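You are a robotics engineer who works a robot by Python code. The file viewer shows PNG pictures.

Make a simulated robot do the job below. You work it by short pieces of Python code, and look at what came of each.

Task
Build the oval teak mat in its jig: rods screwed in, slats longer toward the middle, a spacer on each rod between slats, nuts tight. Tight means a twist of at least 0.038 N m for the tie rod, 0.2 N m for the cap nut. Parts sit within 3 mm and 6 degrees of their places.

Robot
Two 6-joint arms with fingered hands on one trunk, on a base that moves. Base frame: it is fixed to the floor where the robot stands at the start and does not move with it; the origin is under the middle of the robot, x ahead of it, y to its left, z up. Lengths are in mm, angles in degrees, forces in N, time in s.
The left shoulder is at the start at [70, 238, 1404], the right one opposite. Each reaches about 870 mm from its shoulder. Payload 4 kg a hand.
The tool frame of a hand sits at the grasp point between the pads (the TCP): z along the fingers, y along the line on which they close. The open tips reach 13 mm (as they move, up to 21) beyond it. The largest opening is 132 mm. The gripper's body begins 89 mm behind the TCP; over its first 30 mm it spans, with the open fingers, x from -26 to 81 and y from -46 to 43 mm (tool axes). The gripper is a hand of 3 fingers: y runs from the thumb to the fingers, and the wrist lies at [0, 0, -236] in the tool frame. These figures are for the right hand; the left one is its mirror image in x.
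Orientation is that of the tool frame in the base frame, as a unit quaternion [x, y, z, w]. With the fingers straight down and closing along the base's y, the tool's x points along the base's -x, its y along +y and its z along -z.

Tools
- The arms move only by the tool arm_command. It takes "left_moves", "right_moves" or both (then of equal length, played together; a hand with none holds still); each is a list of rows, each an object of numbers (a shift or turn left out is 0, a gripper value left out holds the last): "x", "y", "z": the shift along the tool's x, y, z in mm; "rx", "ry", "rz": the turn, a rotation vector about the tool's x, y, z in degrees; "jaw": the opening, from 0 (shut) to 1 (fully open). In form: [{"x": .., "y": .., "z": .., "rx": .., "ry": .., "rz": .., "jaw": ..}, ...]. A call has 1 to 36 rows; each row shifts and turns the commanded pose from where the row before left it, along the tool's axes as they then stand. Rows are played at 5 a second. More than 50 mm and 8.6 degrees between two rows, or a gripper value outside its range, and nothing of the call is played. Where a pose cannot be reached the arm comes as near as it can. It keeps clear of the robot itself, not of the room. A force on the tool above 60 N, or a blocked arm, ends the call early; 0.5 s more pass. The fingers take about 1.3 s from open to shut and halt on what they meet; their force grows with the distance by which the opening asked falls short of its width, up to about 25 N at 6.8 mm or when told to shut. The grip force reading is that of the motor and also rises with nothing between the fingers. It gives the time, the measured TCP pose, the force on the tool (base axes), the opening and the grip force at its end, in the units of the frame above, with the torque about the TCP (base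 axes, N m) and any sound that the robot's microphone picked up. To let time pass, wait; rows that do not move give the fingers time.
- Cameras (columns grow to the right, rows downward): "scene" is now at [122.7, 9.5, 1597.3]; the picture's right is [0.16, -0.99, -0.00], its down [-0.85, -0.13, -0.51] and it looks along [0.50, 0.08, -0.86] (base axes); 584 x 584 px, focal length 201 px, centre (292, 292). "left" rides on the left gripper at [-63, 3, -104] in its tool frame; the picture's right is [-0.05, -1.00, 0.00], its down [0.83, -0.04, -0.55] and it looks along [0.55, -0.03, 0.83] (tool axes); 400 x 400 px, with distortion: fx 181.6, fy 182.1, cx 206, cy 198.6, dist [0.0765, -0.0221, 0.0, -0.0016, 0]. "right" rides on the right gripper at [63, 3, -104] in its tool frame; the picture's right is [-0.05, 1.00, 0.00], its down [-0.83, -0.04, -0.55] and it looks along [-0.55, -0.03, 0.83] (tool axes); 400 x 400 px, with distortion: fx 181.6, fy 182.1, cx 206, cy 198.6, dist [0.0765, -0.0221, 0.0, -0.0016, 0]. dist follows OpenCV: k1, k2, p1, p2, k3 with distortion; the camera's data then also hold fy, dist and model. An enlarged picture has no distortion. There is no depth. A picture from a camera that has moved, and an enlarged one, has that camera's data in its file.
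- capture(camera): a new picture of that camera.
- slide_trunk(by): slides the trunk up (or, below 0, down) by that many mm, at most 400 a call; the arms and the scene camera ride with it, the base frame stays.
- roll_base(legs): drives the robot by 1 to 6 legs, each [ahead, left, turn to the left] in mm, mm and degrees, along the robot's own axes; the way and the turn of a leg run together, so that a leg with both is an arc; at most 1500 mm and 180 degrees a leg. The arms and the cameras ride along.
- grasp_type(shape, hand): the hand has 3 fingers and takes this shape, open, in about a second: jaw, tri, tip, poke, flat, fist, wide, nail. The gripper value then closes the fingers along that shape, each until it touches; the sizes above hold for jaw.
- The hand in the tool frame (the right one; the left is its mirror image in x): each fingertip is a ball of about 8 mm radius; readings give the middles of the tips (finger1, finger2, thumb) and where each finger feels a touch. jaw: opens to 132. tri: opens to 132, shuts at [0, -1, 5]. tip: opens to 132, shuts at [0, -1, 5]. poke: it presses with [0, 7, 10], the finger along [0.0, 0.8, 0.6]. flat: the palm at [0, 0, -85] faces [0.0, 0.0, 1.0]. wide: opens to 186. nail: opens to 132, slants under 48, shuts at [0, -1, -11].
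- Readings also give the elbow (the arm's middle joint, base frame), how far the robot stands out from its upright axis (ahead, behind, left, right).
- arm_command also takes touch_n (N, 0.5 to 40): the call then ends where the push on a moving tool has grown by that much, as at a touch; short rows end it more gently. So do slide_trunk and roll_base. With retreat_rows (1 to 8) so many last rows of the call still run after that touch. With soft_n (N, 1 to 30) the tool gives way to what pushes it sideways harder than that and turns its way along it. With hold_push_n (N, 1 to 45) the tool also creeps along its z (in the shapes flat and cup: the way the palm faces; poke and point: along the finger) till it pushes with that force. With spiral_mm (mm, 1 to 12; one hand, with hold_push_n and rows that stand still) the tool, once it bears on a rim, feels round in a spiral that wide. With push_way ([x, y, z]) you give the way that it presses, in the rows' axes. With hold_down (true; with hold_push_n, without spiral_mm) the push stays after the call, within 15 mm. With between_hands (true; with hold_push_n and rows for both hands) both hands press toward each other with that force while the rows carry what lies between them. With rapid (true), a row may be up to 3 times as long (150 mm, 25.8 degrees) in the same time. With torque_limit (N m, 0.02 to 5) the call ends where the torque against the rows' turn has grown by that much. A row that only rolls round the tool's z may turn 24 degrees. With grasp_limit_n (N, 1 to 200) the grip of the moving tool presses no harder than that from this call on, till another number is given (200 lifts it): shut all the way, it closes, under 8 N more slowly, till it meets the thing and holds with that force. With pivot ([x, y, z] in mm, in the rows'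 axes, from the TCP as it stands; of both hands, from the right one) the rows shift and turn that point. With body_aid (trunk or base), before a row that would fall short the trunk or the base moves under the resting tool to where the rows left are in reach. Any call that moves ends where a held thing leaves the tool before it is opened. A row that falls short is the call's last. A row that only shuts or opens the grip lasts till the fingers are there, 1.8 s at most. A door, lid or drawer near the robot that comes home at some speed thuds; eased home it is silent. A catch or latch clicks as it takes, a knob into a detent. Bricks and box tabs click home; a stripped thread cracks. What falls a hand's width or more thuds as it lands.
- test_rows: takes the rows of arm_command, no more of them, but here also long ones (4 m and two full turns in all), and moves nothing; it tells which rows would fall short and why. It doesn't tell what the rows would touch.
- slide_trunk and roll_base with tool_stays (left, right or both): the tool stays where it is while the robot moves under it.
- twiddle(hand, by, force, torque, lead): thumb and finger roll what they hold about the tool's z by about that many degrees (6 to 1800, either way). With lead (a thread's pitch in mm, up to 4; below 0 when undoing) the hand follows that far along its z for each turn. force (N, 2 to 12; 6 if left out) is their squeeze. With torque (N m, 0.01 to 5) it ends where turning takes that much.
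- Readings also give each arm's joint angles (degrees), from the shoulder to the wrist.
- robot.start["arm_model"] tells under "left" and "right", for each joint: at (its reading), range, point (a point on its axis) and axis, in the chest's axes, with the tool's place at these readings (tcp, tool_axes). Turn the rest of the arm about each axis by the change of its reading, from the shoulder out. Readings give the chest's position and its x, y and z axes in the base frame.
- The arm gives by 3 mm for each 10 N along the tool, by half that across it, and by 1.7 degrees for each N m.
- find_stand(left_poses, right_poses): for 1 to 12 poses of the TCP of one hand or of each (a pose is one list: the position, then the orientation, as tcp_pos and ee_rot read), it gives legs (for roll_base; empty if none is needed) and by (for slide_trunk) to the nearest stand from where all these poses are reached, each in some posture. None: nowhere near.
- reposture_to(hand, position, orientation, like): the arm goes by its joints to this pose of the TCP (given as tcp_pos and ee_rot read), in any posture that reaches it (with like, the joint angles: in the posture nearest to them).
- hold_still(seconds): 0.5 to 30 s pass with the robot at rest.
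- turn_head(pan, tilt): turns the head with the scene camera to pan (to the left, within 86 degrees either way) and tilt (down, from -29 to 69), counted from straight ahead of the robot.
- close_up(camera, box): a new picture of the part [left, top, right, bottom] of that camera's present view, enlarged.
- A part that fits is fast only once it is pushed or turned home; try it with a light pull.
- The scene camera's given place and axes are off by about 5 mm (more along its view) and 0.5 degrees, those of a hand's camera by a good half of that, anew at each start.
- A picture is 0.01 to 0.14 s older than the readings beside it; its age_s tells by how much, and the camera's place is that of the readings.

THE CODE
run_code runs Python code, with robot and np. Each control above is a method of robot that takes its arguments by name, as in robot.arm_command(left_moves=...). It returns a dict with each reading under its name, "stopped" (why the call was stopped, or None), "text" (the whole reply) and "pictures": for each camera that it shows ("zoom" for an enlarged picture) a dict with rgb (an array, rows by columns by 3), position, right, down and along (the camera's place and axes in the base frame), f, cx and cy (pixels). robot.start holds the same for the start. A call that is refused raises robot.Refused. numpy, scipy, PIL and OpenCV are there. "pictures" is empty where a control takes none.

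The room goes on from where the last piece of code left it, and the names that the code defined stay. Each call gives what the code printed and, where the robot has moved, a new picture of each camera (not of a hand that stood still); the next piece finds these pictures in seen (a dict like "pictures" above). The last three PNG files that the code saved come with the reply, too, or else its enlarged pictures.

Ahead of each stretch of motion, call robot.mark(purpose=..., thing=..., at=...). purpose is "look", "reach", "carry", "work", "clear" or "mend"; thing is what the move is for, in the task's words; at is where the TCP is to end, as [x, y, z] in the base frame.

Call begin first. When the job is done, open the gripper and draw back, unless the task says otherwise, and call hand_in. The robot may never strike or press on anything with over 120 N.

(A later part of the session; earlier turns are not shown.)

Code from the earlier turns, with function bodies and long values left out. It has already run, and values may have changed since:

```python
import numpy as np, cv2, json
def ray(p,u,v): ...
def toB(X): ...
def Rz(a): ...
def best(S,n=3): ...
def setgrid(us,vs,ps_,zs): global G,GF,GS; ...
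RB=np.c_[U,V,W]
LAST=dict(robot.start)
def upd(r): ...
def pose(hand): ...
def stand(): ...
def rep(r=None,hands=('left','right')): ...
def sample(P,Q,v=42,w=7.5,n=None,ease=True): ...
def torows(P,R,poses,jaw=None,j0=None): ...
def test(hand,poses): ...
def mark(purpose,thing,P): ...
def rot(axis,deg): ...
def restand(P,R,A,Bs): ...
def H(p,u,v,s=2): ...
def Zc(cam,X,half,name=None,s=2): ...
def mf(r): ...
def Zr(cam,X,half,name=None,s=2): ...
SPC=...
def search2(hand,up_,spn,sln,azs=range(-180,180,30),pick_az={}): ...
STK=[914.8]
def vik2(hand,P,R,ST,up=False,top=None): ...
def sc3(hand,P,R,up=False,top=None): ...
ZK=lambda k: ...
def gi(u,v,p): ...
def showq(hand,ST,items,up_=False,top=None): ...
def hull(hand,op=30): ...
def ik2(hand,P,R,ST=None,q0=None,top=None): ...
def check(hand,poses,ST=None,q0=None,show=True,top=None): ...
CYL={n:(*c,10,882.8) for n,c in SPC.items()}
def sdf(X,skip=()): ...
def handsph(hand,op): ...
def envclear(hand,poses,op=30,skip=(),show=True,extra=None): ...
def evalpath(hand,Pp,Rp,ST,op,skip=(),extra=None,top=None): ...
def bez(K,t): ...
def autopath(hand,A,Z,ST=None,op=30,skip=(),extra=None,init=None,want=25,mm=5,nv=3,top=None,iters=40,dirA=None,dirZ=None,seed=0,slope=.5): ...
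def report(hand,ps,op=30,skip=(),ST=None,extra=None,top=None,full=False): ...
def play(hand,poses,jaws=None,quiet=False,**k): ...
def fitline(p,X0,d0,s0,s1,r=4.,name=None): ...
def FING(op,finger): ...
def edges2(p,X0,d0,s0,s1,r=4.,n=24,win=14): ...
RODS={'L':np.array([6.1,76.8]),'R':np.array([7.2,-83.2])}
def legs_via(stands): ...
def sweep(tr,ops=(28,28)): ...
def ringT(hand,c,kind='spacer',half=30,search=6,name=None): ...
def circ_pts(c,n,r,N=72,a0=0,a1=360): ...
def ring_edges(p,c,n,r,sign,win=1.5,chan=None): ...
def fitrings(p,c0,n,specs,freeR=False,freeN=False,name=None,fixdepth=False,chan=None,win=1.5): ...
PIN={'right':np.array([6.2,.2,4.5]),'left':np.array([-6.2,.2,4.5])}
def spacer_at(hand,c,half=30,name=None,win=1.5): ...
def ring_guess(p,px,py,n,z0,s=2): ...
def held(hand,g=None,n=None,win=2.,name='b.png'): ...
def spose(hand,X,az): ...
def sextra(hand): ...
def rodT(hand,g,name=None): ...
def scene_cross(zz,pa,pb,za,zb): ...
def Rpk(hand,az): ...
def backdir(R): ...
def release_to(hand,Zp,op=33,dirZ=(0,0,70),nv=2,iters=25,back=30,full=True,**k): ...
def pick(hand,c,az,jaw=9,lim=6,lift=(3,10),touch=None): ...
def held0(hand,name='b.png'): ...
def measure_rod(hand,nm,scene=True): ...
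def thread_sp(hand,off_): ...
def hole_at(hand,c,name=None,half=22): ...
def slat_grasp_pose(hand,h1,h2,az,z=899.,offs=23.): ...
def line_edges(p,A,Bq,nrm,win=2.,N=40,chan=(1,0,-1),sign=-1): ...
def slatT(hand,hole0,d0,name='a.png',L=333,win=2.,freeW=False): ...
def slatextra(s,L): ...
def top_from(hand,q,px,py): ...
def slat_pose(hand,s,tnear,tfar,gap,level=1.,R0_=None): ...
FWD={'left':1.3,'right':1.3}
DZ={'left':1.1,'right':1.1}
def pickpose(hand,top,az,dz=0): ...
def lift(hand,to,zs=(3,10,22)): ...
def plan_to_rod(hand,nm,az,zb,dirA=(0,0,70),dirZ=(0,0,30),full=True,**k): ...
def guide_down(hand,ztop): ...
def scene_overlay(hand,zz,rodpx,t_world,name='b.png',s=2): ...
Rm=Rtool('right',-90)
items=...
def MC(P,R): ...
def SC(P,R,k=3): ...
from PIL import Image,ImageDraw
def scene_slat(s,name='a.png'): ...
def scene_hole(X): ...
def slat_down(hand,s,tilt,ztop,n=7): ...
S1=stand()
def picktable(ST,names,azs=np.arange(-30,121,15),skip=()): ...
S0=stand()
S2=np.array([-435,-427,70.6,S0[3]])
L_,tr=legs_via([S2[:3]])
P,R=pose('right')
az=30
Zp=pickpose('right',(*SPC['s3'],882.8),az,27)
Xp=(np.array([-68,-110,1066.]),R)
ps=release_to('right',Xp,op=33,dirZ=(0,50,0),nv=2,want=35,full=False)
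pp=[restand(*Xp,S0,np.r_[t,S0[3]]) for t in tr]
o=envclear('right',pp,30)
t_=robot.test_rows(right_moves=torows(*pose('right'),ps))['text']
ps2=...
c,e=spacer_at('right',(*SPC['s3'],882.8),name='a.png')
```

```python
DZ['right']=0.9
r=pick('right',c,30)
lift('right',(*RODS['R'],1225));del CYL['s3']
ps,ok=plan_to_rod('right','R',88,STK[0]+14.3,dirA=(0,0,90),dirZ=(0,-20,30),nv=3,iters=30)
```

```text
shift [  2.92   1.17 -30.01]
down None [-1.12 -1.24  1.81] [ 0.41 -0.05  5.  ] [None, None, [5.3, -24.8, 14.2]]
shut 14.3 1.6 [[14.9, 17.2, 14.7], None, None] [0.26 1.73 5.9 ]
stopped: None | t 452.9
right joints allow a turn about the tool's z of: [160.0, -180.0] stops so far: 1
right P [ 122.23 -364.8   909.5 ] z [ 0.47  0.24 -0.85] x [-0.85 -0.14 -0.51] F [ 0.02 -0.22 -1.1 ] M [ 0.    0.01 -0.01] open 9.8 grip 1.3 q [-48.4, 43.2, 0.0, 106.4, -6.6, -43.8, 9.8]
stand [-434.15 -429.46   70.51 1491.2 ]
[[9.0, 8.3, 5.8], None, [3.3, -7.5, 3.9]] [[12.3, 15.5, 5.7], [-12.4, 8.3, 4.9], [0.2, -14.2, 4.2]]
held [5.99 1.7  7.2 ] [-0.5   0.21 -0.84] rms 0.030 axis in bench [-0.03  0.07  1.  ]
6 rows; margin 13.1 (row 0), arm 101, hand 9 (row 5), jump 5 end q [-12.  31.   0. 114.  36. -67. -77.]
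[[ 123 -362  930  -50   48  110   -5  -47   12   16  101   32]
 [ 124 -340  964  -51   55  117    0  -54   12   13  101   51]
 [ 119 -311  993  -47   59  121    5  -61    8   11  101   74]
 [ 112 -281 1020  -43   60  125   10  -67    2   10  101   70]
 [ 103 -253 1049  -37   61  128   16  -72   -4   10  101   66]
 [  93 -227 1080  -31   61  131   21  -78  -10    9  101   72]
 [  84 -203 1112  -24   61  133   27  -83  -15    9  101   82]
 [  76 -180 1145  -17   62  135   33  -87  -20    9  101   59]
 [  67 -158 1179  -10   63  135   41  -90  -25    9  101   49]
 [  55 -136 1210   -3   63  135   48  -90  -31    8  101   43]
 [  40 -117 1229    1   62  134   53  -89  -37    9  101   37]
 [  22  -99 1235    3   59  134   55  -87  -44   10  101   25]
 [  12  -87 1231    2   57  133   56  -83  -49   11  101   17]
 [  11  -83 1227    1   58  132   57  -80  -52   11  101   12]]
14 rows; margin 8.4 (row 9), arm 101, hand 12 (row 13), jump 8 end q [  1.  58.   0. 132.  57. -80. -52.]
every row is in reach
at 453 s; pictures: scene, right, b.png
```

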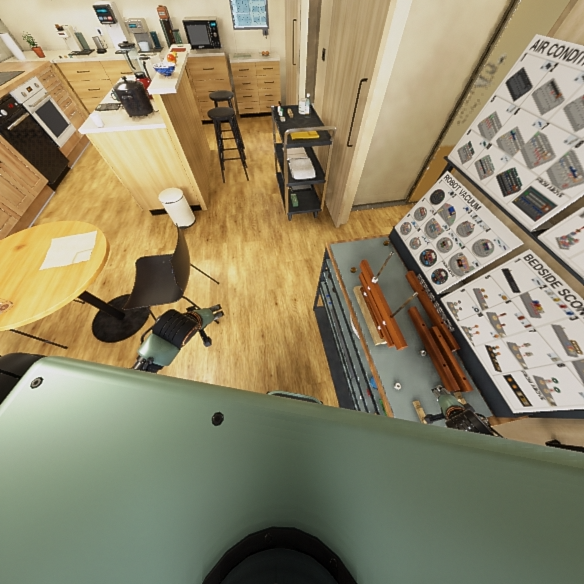

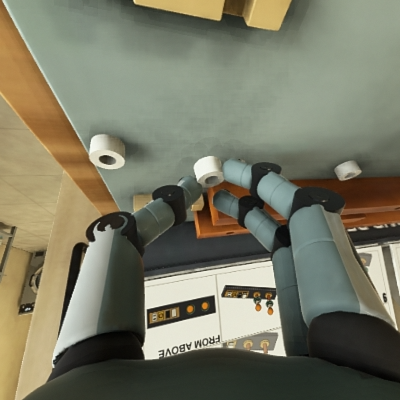

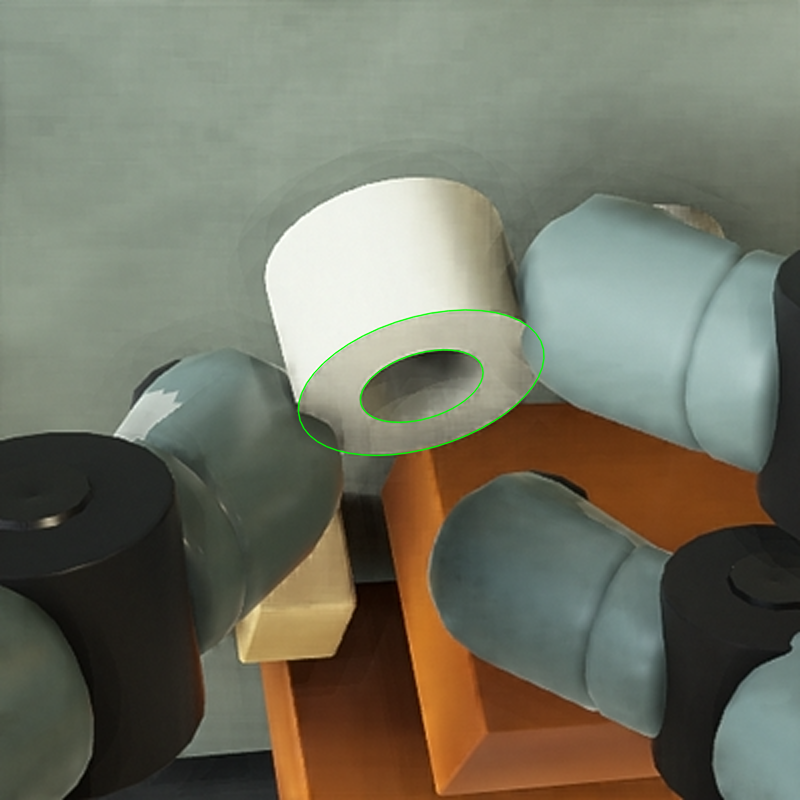

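```python
mark('carry','spacer',ps[-1][0]);r=play('right',ps);print(r.get('right_touch'))
off_=measure_rod('right','R');print(off_)
```

```text
stopped: None | t 457.0
right joints allow a turn about the tool's z of: [220.0, -120.0] stops so far: 1
right P [  11.03  -82.95 1227.4 ] z [-0.01  0.54 -0.84] x [-0.37 -0.78 -0.5 ] F [ 0.16  1.23 -0.7 ] M [-0.02  0.01 -0.01] open 9.6 grip 2.6 q [-0.4, 60.5, 0.0, 132.9, 57.3, -77.9, -49.6]
stand [-434.15 -429.46   70.51 1490.7 ]
[[9.1, 9.9, 4.6], None, [2.9, -6.0, 3.8]]
held [6.14 2.54 6.66] [-0.49  0.23 -0.84] rms 0.025 axis in bench [-0.02  0.    1.  ]
 rod [   7.83  -79.32 1187.1 ] offset [  1.28   4.09 -20.18]
 rod [   7.81  -79.76 1187.47] offset [  1.25   3.66 -19.81]
 rod [   7.92  -78.69 1186.55] offset [  1.37   4.72 -20.73]
 by height [   7.6   -80.59 1188.2 ] [  1.04   2.83 -19.08]
[  1.24   3.94 -20.04]
at 457 s; pictures: scene, right, a.png, c.png
```

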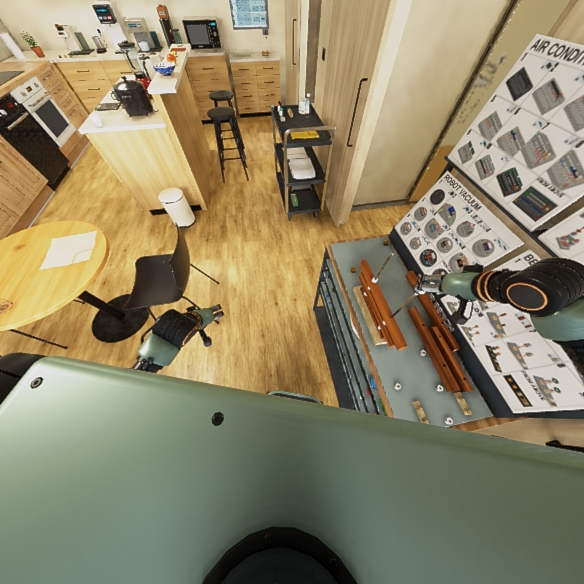

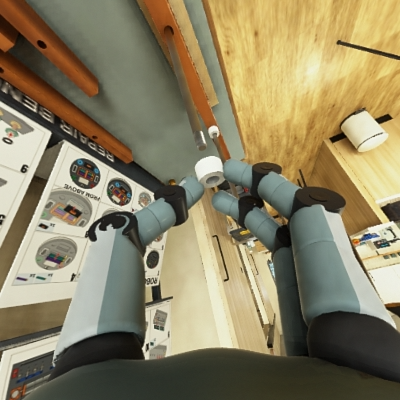

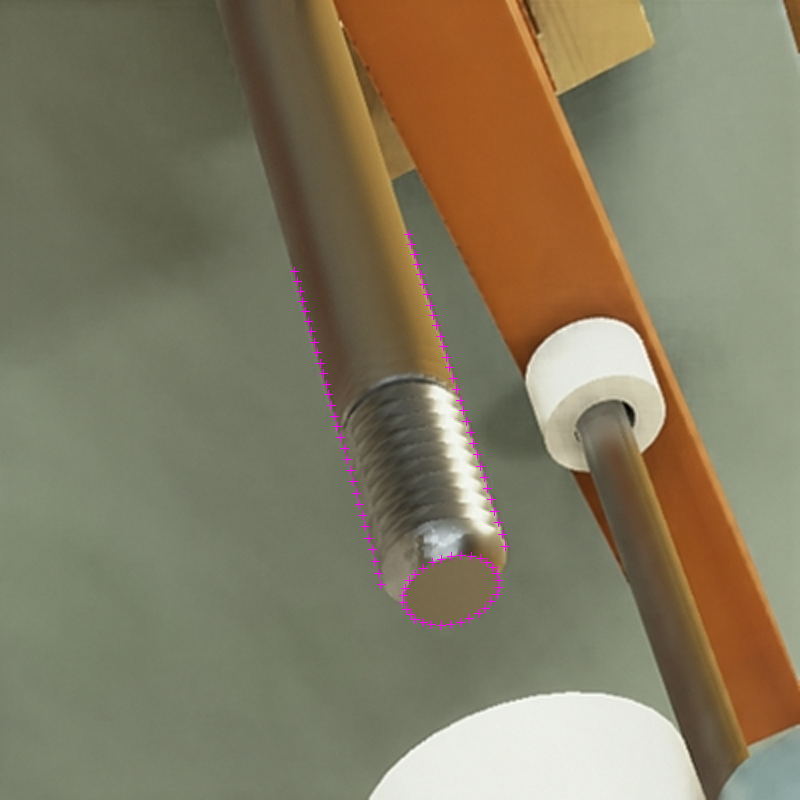

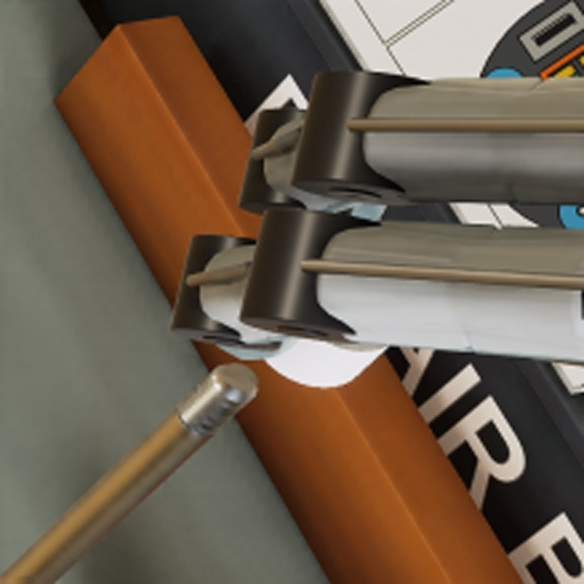

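```python
r=thread_sp('right',np.array([1.25,4.0,-20.1]))
if not r['stopped']:
    r=guide_down('right',STK[0]+14.3)
    print(r['stopped'], pose('right')[0])
```

```text
stopped: None | t 459.1
right joints allow a turn about the tool's z of: [220.0, -110.0] stops so far: 1
right P [  10.2   -80.14 1192.7 ] z [-0.01  0.54 -0.84] x [-0.37 -0.78 -0.5 ] F [-1.41  0.24  0.  ] M [0.   0.01 0.  ] open 9.6 grip 3.0 q [-2.7, 52.4, 0.0, 130.2, 51.1, -78.9, -55.2]
stand [-434.15 -429.46   70.51 1490.7 ]
[[9.0, 10.7, 5.3], None, [2.1, -5.5, 4.5]]
held [6.15 2.53 6.61] [-0.49  0.23 -0.84] rms 0.030 axis in bench [-0.02  0.    1.  ]
stopped: None | t 461.7
right joints allow a turn about the tool's z of: [250.0, -90.0] stops so far: 1
right P [  11.15  -79.12 1040.5 ] z [-0.01  0.54 -0.84] x [-0.37 -0.78 -0.5 ] F [ 1.23 -0.7  -0.7 ] M [ 0.01 -0.03  0.  ] open 9.6 grip 2.3 q [-11.2, 30.1, 0.0, 113.8, 35.2, -67.0, -76.6]
stand [-434.15 -429.46   70.51 1490.7 ]
[[8.8, 10.4, 4.9], None, [3.0, -6.0, 3.1]]
None [  11.15  -79.12 1040.5 ]
at 462 s; pictures: scene, right, b.png
```

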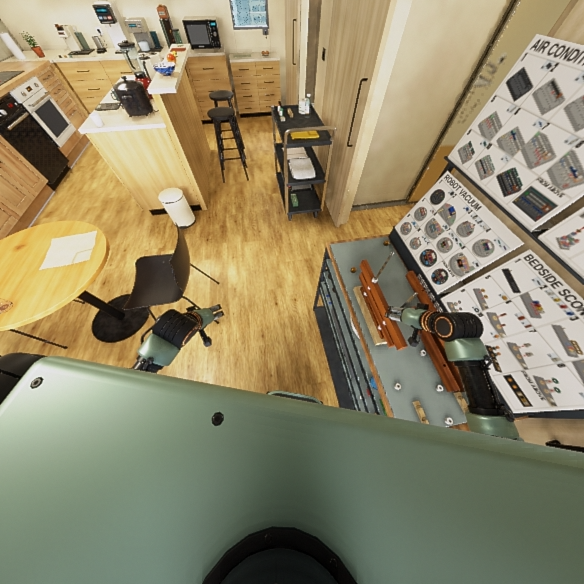

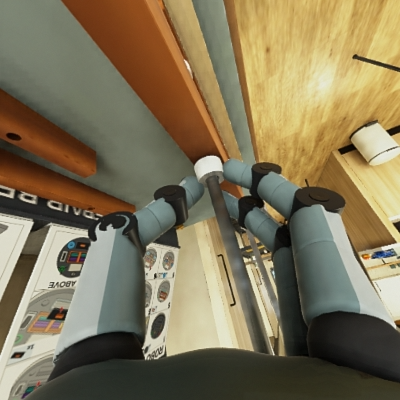

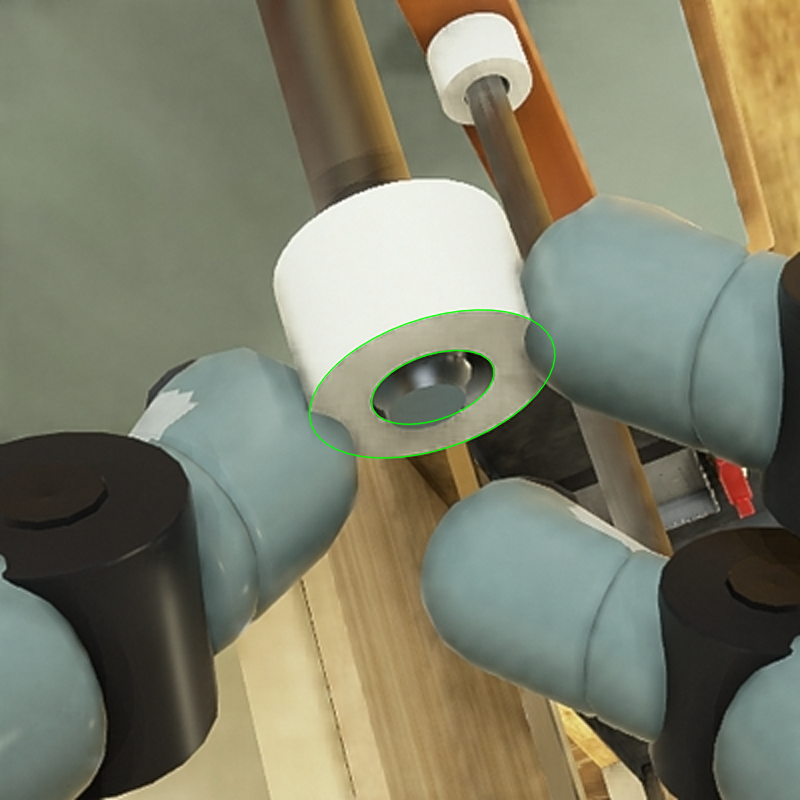

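```python
CYL['spR']=(7.2,-83.2,9.6,1030)
print(FING(30,True),FING(30,False),FING(20,True),FING(20,False))
def Rl(lam,yaw=0): return Rz(yaw)@rot((0,-1,0),lam)@Rm
def hookpose(u,v,z,lam,op,yaw=0):
    """finger ball centres (their middle) at u,v,z"""
    R=Rl(lam,yaw);return np.array([u,v,z],float)-R@np.array([0,op/2+8,5.]),R
print(Rl(38))
itD={'pre':hookpose(272,25,950,38,30),'hook':hookpose(280,25,917.5,38,30),'tip':hookpose(268.5,25,908,26,21),'out':(np.array([205,25,905.]),Rl(0)),'regrip':(np.array([150,-49,899.]),Rl(0))}
for n_,(P,R) in itD.items(): print(n_,P.round(1),end='');envclear('right',[(P,R)],30 if n_ in('pre','hook') else 21,skip=('D',))
for ST in [stand(),S1,(-450,-390,85,1491),(-420,-375,85,1491),(-400,-420,90,1491)]:
    print(np.round(ST));showq('right',ST,itD)
```

```text
[((22.7, 5), 8), ((37.2, -11), 9.5), ((47, -45), 10.5), ((36, -85), 11)] [((-23.9, 4), 9.4), ((-30.7, -18), 10.5), ((-47, -46), 11.5), ((-34, -85), 12)] [((17.7, 5), 8), ((32.2, -11), 9.5), ((47, -45), 10.5), ((36, -85), 11)] [((-18.9, 4), 9.4), ((-25.7, -18), 10.5), ((-47, -46), 11.5), ((-34, -85), 12)]
[[-0.    0.79  0.62]
 [ 1.    0.    0.  ]
 [-0.    0.62 -0.79]]
pre [250.8  25.  939.8]  clear [('wall', (14.2, 11, 0)), ('strip', (14.7, 11, 0)), ('B', (38.9, 33, 0)), ('rodL', (64.2, 8, 0))]
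hook [258.8  25.  907.3]  clear [('strip', (-0.9, 14, 0)), ('wall', (-0.1, 14, 0)), ('B', (28.5, 35, 0)), ('rodL', (71.4, 8, 0))]
tip [249.7  25.  904.4]  clear [('strip', (5.3, 14, 0)), ('wall', (7.6, 15, 0)), ('B', (29.8, 34, 0)), ('rodL', (101.5, 8, 0))]
out [205.  25. 905.]  clear [('strip', (29.4, 17, 0)), ('B', (29.8, 31, 0)), ('wall', (30.3, 17, 0)), ('C', (119.5, 23, 0))]
regrip [150. -49. 899.]  clear [('B', (-11.2, 22, 0)), ('C', (52.6, 24, 0)), ('jig', (69.8, 35, 0)), ('E1', (74.5, 35, 0))]
[-434. -429.   71. 1491.]
pre        [ 50  11  11 -36 -49  85] m-99 (other -99) c1
hook       [ 48  12  11 -36 -47  86] m-99 (other -99) c-4
tip        [ 50  14  11 -17 -50  70] m-99 (other -99) c20
out        [ 53  20  11  13 -66  49] m-99 (other -99) c64
regrip     [ 37  18  31  15 -70  54] m5 (other -1) c51
[-501. -413.   85. 1491.]
pre        [ 42  31  11 -18 -42  78] m-99 (other -99) c-7
hook       [ 40  32  11 -16 -40  78] m-99 (other -99) c-24
tip        [ 42  36  11   4 -46  60] m-99 (other -99) c2
out        [ 43  43  11  33 -66  39] m-99 (other -99) c49
regrip     [ 23  39  33  39 -68  50] m7 (other 7) c39
[-450 -390   85 1491]
pre        [ 20  30  48  -9 -61  80] m16 (other -7) c-5
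hook       [ 27  28  31 -15 -50  82] m5 (other -1) c-20
tip        [ 31  31  27   3 -53  68] m3 (other -13) c2
out        [ 42  37  11  30 -63  44] m-99 (other -99) c45
regrip     [  6  41  59  43 -72  64] m20 (other 20) c65
[-420 -375   85 1491]
pre        [ 12  30  60  -9 -67  83] m23 (other -7) c10
hook       [ 17  28  48 -12 -59  84] m16 (other -4) c1
tip        [ 18  32  47   5 -61  74] m15 (other -11) c20
out        [ 27  36  33  34 -70  54] m7 (other 7) c42
regrip     [ -2  41  69  43 -73  71] m20 (other 20) c73
[-400 -420   90 1491]
pre        [ 14  31  57  -8 -68  86] m21 (other -8) c16
hook       [ 19  29  44 -12 -59  87] m13 (other -4) c6
tip        [ 20  33  43   6 -61  77] m13 (other -10) c26
out        [ 29  37  28  34 -68  55] m4 (other 4) c50
regrip     [ -2  42  68  45 -72  75] m19 (other 19) c78
at 462 s; pictures: none, as the robot has not moved
```

```python
setgrid(np.arange(-460,-290,20),np.arange(-560,-280,20),np.arange(66,125,4),[1400,1450,1490])
itD['out']=(np.array([215,25,905.]),Rl(0));itD['regrip']=(np.array([215,-20,899.]),Rl(0))
FD={n:MC(*itD[n]) for n in itD}
M=np.min([FD[n][0] for n in FD],0);C=np.min([FD[n][1] for n in FD],0)
for k in (2,3,4):
    S=np.minimum(M,C/k);b=best(S,5);print(k,b)
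showq('right',b[0][0],itD);showq('right',b[0][0],items)
```

```text
2 [([-320, -380, 86, 1450], 19.3), ([-320, -420, 86, 1400], 19.3), ([-320, -340, 86, 1490], 19.2), ([-320, -400, 90, 1490], 19.0), ([-320, -440, 90, 1450], 19.0)]
3 [([-320, -380, 90, 1450], 15.8), ([-320, -340, 90, 1490], 15.7), ([-320, -420, 90, 1400], 15.2), ([-320, -320, 90, 1490], 15.2), ([-320, -440, 90, 1400], 15.0)]
4 [([-320, -400, 90, 1400], 13.3), ([-320, -300, 90, 1490], 13.1), ([-320, -360, 90, 1450], 13.0), ([-340, -400, 90, 1400], 12.6), ([-340, -340, 94, 1490], 12.6)]
pre        [  2  33  91  -5 -93  89] m22 (other -11) c54
hook       [  2  31  85  -7 -87  89] m24 (other -9) c54
tip        [  3  37  85  11 -87  88] m21 (other -5) c55
out        [  5  46  78  46 -86  82] m17 (other 17) c55
regrip     [ -8  53  86  54 -80  87] m13 (other 13) c55
jb         [-28  59 110  52 -74 108] m10 (other 10) c55
jbu        [-42  90 117  68 -54 124] m-99 (other -99) c55
jt         [  32   39  130   73 -146  136] m-31 (other -31) c55
jt2        [  27   61  126   84 -129  131] m-14 (other -14) c55
jm         [   8   39  130   52 -127  121] m-12 (other -12) c55
jl         [  -2   31  123   35 -116  109] m-1 (other -1) c-12
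at 462 s; pictures: none, as the robot has not moved
```

```python
for ST in [(-380,-380,86,1491),(-360,-380,86,1491),(-360,-350,86,1491),(-360,-420,90,1491),(-345,-400,88,1491),(-380,-330,85,1491)]:
    print(ST);showq('right',ST,itD)
```

```text
(-380, -380, 86, 1491)
pre        [  9  28  67 -11 -72  86] m26 (other -5) c21
hook       [ 12  26  57 -14 -64  87] m21 (other -2) c18
tip        [ 13  30  57   4 -67  79] m21 (other -12) c39
out        [ 20  36  46  35 -73  61] m14 (other 14) c68
regrip     [  8  40  57  42 -72  64] m20 (other 20) c99
(-360, -380, 86, 1491)
pre        [  7  26  70 -13 -74  87] m27 (other -3) c25
hook       [ 10  24  60 -15 -67  88] m23 (other -1) c25
tip        [ 11  29  61   3 -69  80] m23 (other -13) c47
out        [ 16  35  52  35 -75  65] m18 (other 18) c79
regrip     [  5  39  62  41 -73  68] m21 (other 21) c79
(-360, -350, 86, 1491)
pre        [  1  28  77 -10 -75  89] m26 (other -6) c30
hook       [  4  26  67 -12 -68  89] m27 (other -4) c30
tip        [  4  31  68   6 -70  83] m24 (other -10) c53
out        [  8  38  60  39 -75  67] m21 (other 21) c79
regrip     [ -2  42  68  45 -72  71] m19 (other 19) c79
(-360, -420, 90, 1491)
pre        [ 11  28  64 -11 -73  88] m25 (other -5) c26
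hook       [ 14  26  53 -14 -65  89] m19 (other -2) c24
tip        [ 15  30  54   4 -67  81] m19 (other -12) c46
out        [ 21  36  43  35 -72  63] m12 (other 12) c76
regrip     [  9  40  55  42 -72  67] m20 (other 20) c95
(-345, -400, 88, 1491)
pre        [  8  25  69 -13 -75  88] m27 (other -3) c29
hook       [ 11  24  59 -15 -68  89] m22 (other -1) c30
tip        [ 11  28  60   2 -70  82] m23 (other -14) c53
out        [ 16  35  52  35 -75  67] m18 (other 18) c72
regrip     [  5  39  62  41 -74  70] m21 (other 21) c72
(-380, -330, 85, 1491)
pre        [ -1  31  77  -7 -73  88] m25 (other -9) c26
hook       [  2  29  68 -10 -67  89] m26 (other -6) c25
tip        [  3  33  68   8 -68  81] m23 (other -8) c47
out        [  8  40  59  41 -74  65] m20 (other 20) c80
regrip     [ -3  44  66  47 -71  68] m18 (other 18) c95
at 462 s; pictures: none, as the robot has not moved
```

```python
S0=stand();SD=np.array([-360,-355,86,S0[3]])
Xe=(np.array([190,-25,990.]),Rl(14));Xp=restand(*Xe,SD,S0);print(Xp[0])
ps=release_to('right',Xp,op=33,dirZ=(-30,0,10),nv=2,want=35);test('right',ps)
L_,tr=legs_via([SD[:3]]);print(L_)
def ride(hand,Xp,tr,op=30,extra=None):
    S0=stand();o=[]
    for t in tr:
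        ST=np.r_[t,S0[3]];p_,r_=restand(*Xp,S0,ST);q,m,cl,d=evalpath(hand,p_[None],r_[None],ST,op,(),extra,None);o.append(np.r_[p_,m,cl,d])
    print(np.array(o).round().astype(int));return p_,r_
ride('right',Xp,tr);sweep(tr)
ps2=sample(*autopath('right',Xe,itD['pre'],ST=SD,op=30,dirZ=(-10,0,25),nv=1,iters=15,want=25));report('right',ps2,30,ST=SD,full=True)
```

```text
[ 184.   -258.32  990.  ]
[[   6  -94 1044  -14   32  116   36  -66  -75   24  101    9]
 [  -5 -106 1055  -16   31  122   31  -69  -69   22  101   17]
 [ -25 -124 1070  -20   28  129   23  -73  -60   15  101   34]
 [ -29 -136 1078  -22   27  133   19  -75  -52   11  101   41]
 [ -25 -147 1081  -24   29  135   17  -75  -42    9  101   44]
 [ -16 -157 1082  -26   32  135   16  -74  -32    9  101   43]
 [  -3 -166 1081  -28   36  135   16  -73  -21    9  101   42]
 [  11 -175 1079  -29   41  135   16  -72  -10    9  101   39]
 [  27 -183 1075  -30   46  134   17  -71    0   10  101   39]
 [  44 -191 1070  -31   50  132   18  -70   10   12  101   43]
 [  60 -198 1065  -31   53  130   19  -69   19   13  101   49]
 [  76 -205 1059  -32   56  128   20  -68   27   12  101   58]
 [  90 -212 1052  -31   58  126   22  -68   34   11  101   70]
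 [ 104 -219 1046  -31   58  124   23  -69   40   11  101   82]
 [ 117 -225 1039  -30   58  122   24  -69   46   11  101   90]
 [ 128 -231 1032  -28   57  119   26  -71   50   11  101   88]
 [ 138 -236 1026  -27   57  117   27  -72   55   12  101   89]
 [ 147 -241 1019  -25   55  114   28  -73   59   12  101   93]
 [ 155 -245 1013  -23   54  112   29  -75   64   13  101   88]
 [ 162 -249 1008  -22   53  109   29  -76   68   13  101   81]
 [ 167 -252 1003  -20   52  107   30  -78   73   14  101   75]
 [ 172 -255  998  -18   51  105   31  -79   78   14  101   70]
 [ 176 -257  995  -16   50  102   32  -81   83   15  101   66]
 [ 180 -258  992  -15   50  100   33  -82   88   15  101   63]
 [ 183 -258  991  -13   49   99   34  -83   92   15  101   61]
 [ 184 -258  990  -13   49   98   34  -83   94   15  101   61]]
26 rows; margin 8.6 (row 6), arm 101, hand 9 (row 0), jump 11 end q [-13.  49.   0.  98.  34. -83.  94.]
every row is in reach
right fingertips at the last pose, as now bent (base frame): [[734.0, -177.0, 987.0], [728.0, -202.0, 987.0], [707.0, -193.0, 982.0]]
[[88.25840850346025, -57.61775121642386, 15.489065021911587]]
[[ 188 -229  990   15   96   60]
 [ 191 -200  990   15   92   60]
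 [ 194 -171  990   15   88   60]
 [ 195 -142  990   15   85   60]
 [ 195 -113  990   15   82   60]
 [ 194  -83  990   15   81   60]
 [ 193  -54  990   15   79   60]
 [ 190  -25  990   15   79   61]]
left [[-638.0, 27.0], [-648.0, 29.0], [-658.0, 30.0], [-668.0, 31.0]]
  clear [('A1', (574.3, 26, 0)), ('spL', (577.6, 26, 0)), ('rodL', (580.3, 26, 0)), ('spR', (580.4, 26, 0))]
right [[7.0, -33.0], [-1.0, 12.0], [-11.0, 57.0], [-24.0, 102.0]]
  clear [('rodR', (-31.0, 5, 2)), ('rodL', (-11.9, 30, 6)), ('spL', (-7.1, 29, 6)), ('A1', (4.9, 29, 4))]
base u range -687.0 -144.0 min u beside -687.0
[[199 -18 983 -11  45  96  27 -84  92  17  76  52]
 [217  -1 972  -6  39  90  15 -84  89  21  59  40]
 [236  16 960  -1  33  84   3 -81  87  23  47  33]
 [247  24 947   1  30  78  -6 -77  87  25  35  20]
 [251  25 940   2  28  76 -10 -75  88  26  29  14]]
5 rows; margin 17.3 (row 0), arm 29, hand 14 (row 4), jump 13 end q [  2.  28.   0.  76. -10. -75.  88.]
at 462 s; pictures: scene
```

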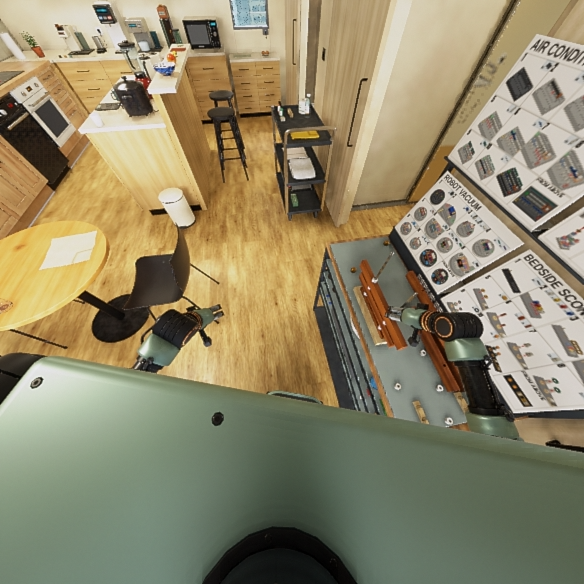

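```python
mark('clear','spacer',ps[3][0]);mark('reach','slat',itD['pre'][0])
r=play('right',ps,{0:33,9:30})
if not r['stopped']:
    r=robot.roll_base(legs=L_);upd(r);rep(r,('right',))
z=Zc('scene',(100,-3,980),70,'b.png',1)
p=Zr('right',(265,-20,910),110,'a.png',2)
```

```text
stopped: None | t 468.4
right joints allow a turn about the tool's z of: [70.0, -260.0] stops so far: 1
right P [ 183.44 -258.82  990.1 ] z [ 0.23 -0.06 -0.97] x [0.26 0.97 0.  ] F [-0.67 -0.06  0.8 ] M [-0.   -0.03 -0.04] open 30.2 grip 0.0 q [-13.3, 49.5, 0.0, 98.5, 34.1, -83.1, 94.0]
stand [-434.15 -429.46   70.51 1490.7 ]
stopped: None | t 470.3
stops so far: 1
right P [191.36 -18.1  989.  ] z [ 0.24 -0.   -0.97] x [-0.01  1.   -0.01] F [-0.35  0.46 -0.2 ] M [-0.01 -0.01 -0.02] open 30.2 grip 0.0 q [-13.3, 49.5, 0.0, 98.5, 34.1, -83.1, 93.9]
stand [-357.98 -353.75   86.21 1491.8 ]
at 470 s; pictures: scene, right, left, b.png, a.png
```

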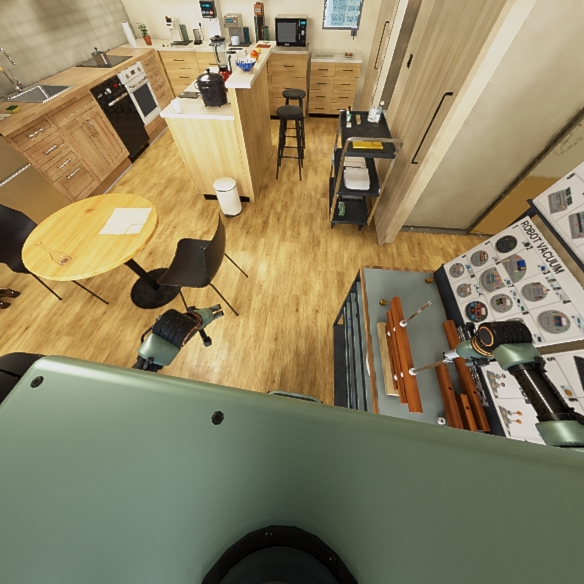

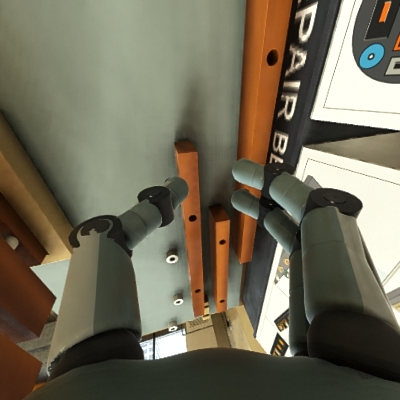

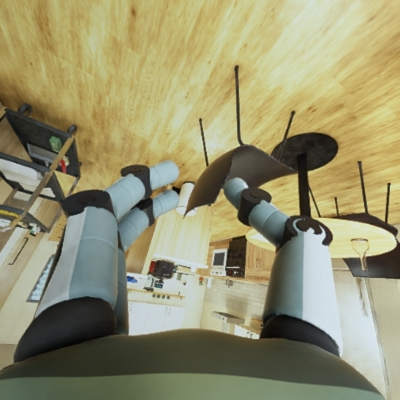

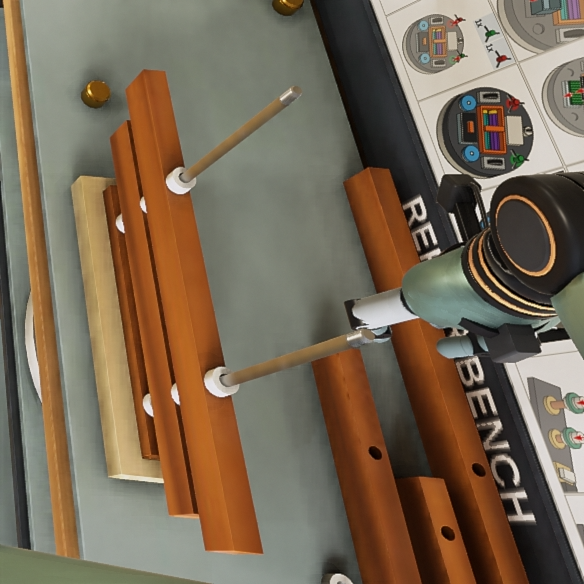

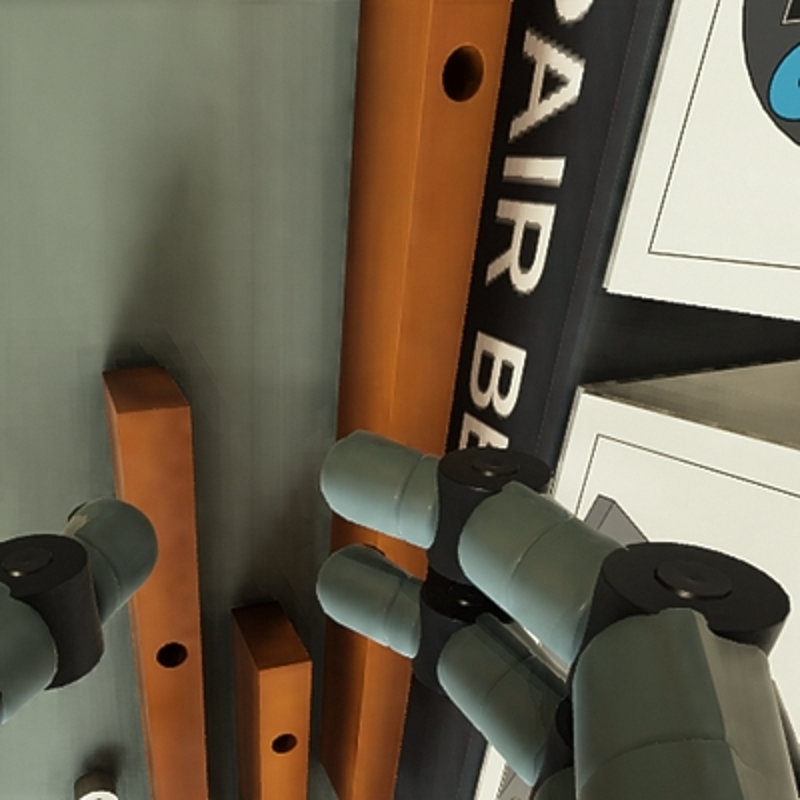

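```python
hD1=hole_at('right',(265.2,53.9,910.8));print(hD1, hole_at('scene',(266.3,-106.1,910.8)))
hB1=hole_at('right',(185.5,-101.1,910.8));hC1=hole_at('right',(226,-155.8,910.8));print(hB1,hC1)
pw1=Zr('right',(292,10,925),40,'a.png',2)
sw1=Zc('scene',(292,10,925),20,'b.png',2)
```

```text
(array([268.43,  53.73, 910.8 ]), array([5.19]), 0.045) (array([ 265.18, -103.98,  910.8 ]), array([5.17]), 0.08)
(array([ 188.05, -102.01,  910.8 ]), array([5.36]), 0.065) (array([ 228.69, -156.48,  910.8 ]), array([5.34]), 0.083)
at 470 s; pictures: a.png, b.png
```

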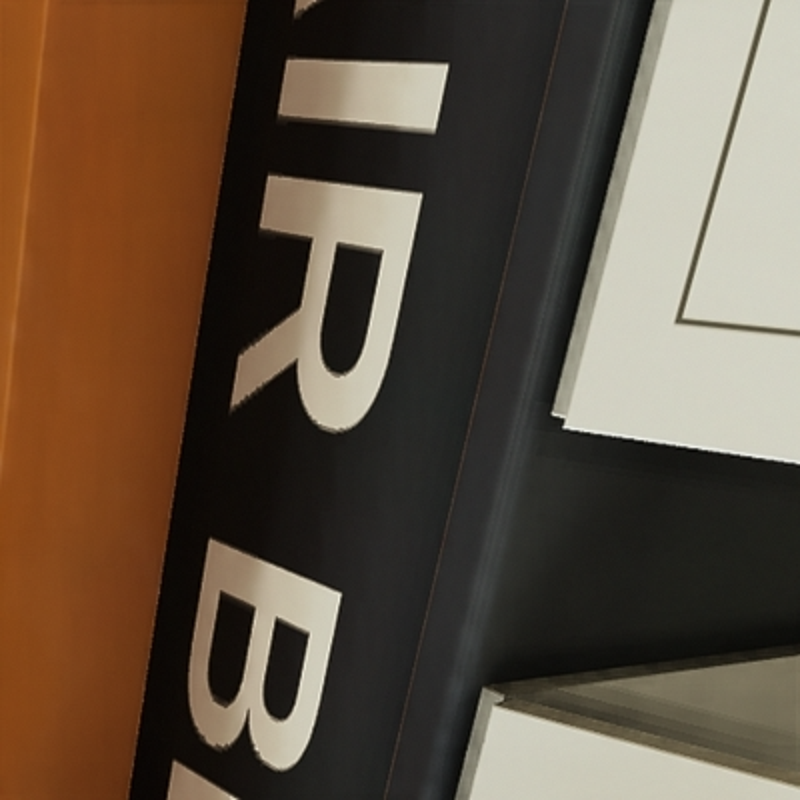

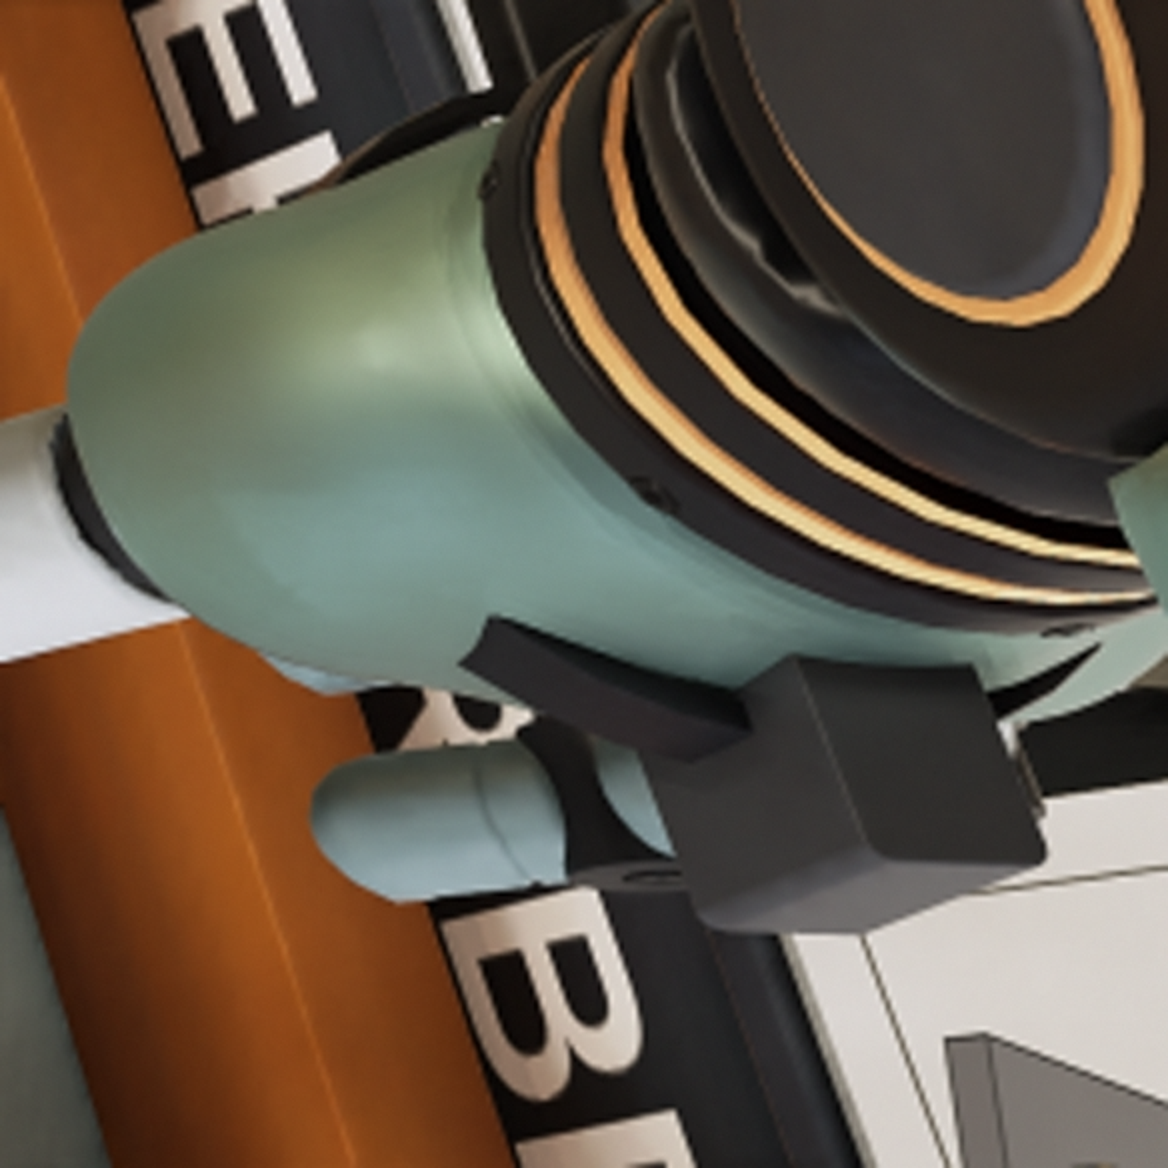

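```python
Zpre=hookpose(273.5,25,950,38,30)
ps2=sample(*autopath('right',pose('right'),Zpre,op=30,dirZ=(-10,0,25),nv=1,iters=15,want=25));report('right',ps2,30)
mark('reach','slat',Zpre[0]);r=play('right',ps2);print(r.get('right_touch'),LAST['right_fingertips'])
pw2=Zr('right',(292,25,925),75,'a.png',2)
hD2=hole_at('right',(268,53.9,910.8),'b.png');print(hD2)
```

```text
5 rows; margin 17.7 (row 0), arm 31, hand 13 (row 4), jump 12 end q [  1.  28.   0.  76. -10. -75.  89.]
stopped: None | t 471.6
right joints allow a turn about the tool's z of: [80.0, -260.0] stops so far: 1
right P [249.88  23.52 940.3 ] z [ 0.61  0.   -0.79] x [-0.  1.  0.] F [-1.3   0.52  0.2 ] M [0.   0.01 0.01] open 30.2 grip 0.0 q [0.3, 29.0, 0.0, 77.8, -9.0, -75.6, 88.9]
stand [-357.92 -353.88   86.21 1490.5 ]
None [[12.1, 22.2, 5.6], [-12.5, 23.0, 5.1], [0.2, -24.0, 3.7]]
(array([267.19,  53.05, 910.8 ]), array([5.17]), 0.034)
at 472 s; pictures: scene, right, a.png, b.png
```

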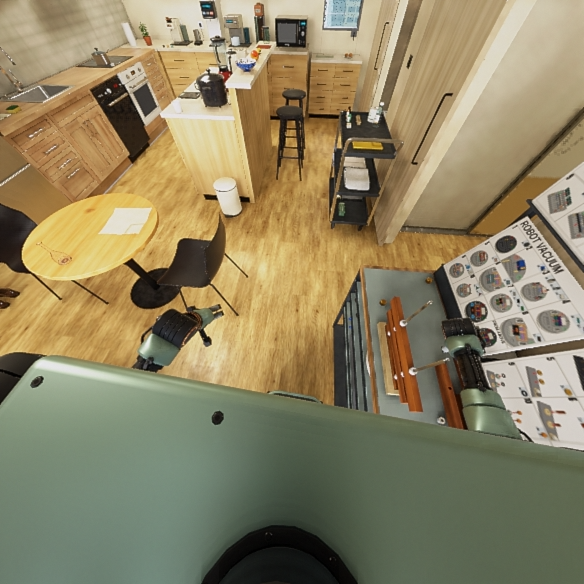

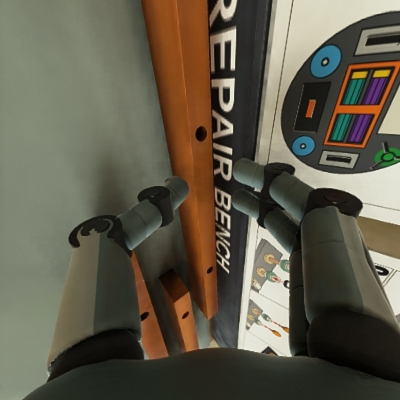

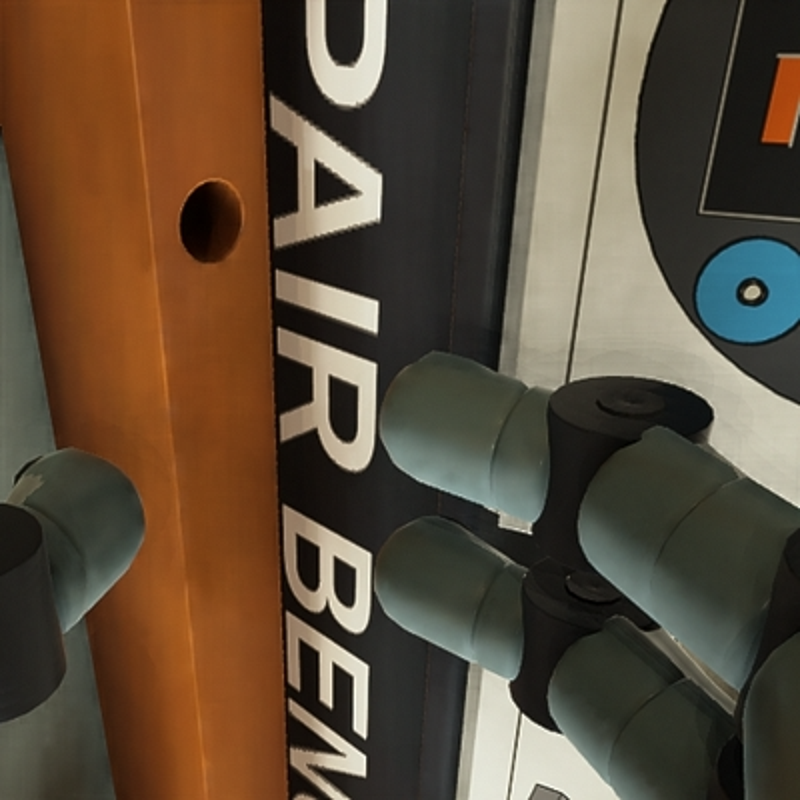

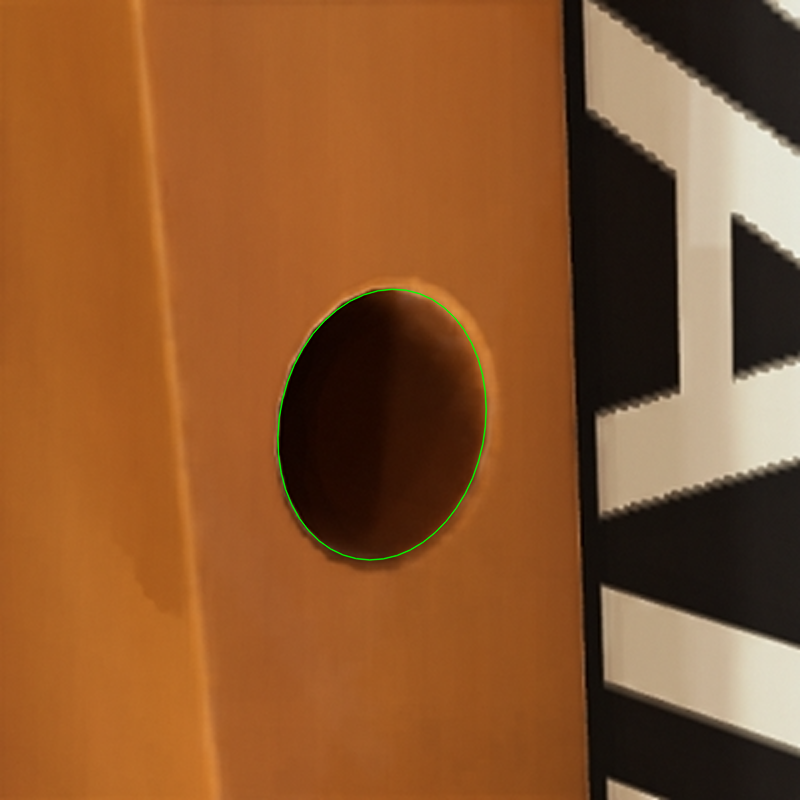

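```python
def tri2(p1,a,p2,b,sh=np.zeros(3)):
    o1,d1=ray(*H(p1,*a));o2,d2=ray(*H(p2,*b));o1=toB(o1)+sh;o2=toB(o2);d1=RB.T@d1;d2=RB.T@d2
    t=np.linalg.lstsq(np.c_[d1,-d2],o2-o1,rcond=None)[0];X1=o1+d1*t[0];X2=o2+d2*t[1];return ((X1+X2)/2).round(1),round(float(np.linalg.norm(X1-X2)),2)
pw3=Zr('right',(293,22,918),36,'a.png',2)
sh=np.array([-1.2,-.7,0])
for a,b in [((287,60),(277,270)),((449,64),(379,299)),((436,134),(378,333)),((277,119),(277,303)),((210,540),(283,504)),((342,593),(372,550)),((563,428),(531,534)),((484,688),(468,664))]:
    print(tri2(pw1,a,pw2,b,sh))
```

```text
(array([298.2,  34.8, 886.5]), 0.14)
(array([299. ,  35.1, 911.1]), 0.15)
(array([299.1,  29.4, 911.1]), 0.04)
(array([297. ,  29.6, 888.1]), 0.22)
(array([299.2, -13.5, 885.6]), 0.02)
(array([300. , -13.3, 910.5]), 0.27)
(array([289.1,  12. , 950.5]), 3.45)
(array([287.9, -11.9, 946.3]), 2.78)
at 472 s; pictures: a.png
```

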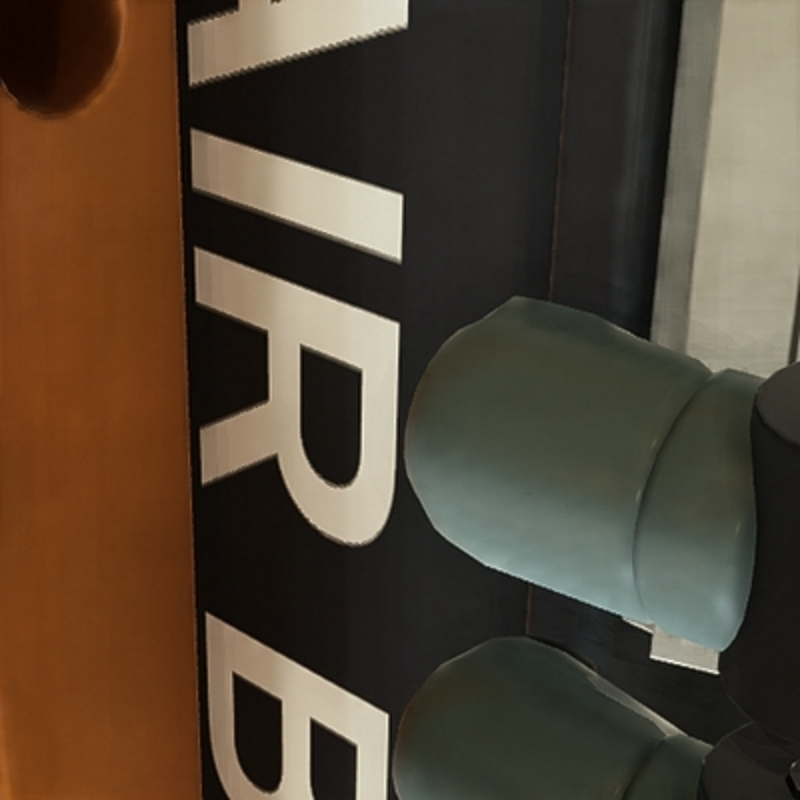

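```python
print(tri2(pw1,(563,428),pw3,(651,659),sh),tri2(pw1,(552,414),pw3,(625,620),sh))
def uzline(p,pts,sh=np.zeros(3)):
    o=toB(ray(*H(p,*pts[0]))[0])+sh;ds=[RB.T@ray(*H(p,*a))[1] for a in pts];d=np.mean([x[[0,2]]/np.linalg.norm(x[[0,2]]) for x in ds],0);return o[[0,2]],d
def uzx(l1,l2):
    t=np.linalg.lstsq(np.c_[l1[1],-l2[1]],l2[0]-l1[0],rcond=None)[0];return (l1[0]+l1[1]*t[0]).round(1)
print('faint line',uzx(uzline(pw1,[(540,120),(460,470)],sh),uzline(pw3,[(566,100),(552,280)])))
print('slat back edge',uzx(uzline(pw1,[(232,100),(180,460)],sh),uzline(pw3,[(178,100),(192,500)])))
print('poster bottom',uzx(uzline(pw1,[(628,100),(556,400)],sh),uzline(pw3,[(673,100),(655,300)])))
print('poster face',uzx(uzline(pw1,[(644,100),(567,410)],sh),uzline(pw3,[(708,100),(690,330)])))
im=np.hstack([pw1['rgb'],pw3['rgb']]).astype(float);Image.fromarray((255*(im/255)**.45).astype(np.uint8)).resize((1600,800),Image.BICUBIC).save('a.png')
z=Zc('scene',(295,430,915),16,'b.png',1)
```

```text
(array([292.8,   9.7, 944. ]), 0.03) (array([295.6,   9.8, 939.2]), 0.04)
faint line [294.1 931. ]
slat back edge [277.8 910.1]
poster bottom [296.2 938.3]
poster face [292.9 943.6]
at 472 s; pictures: a.png, b.png
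```

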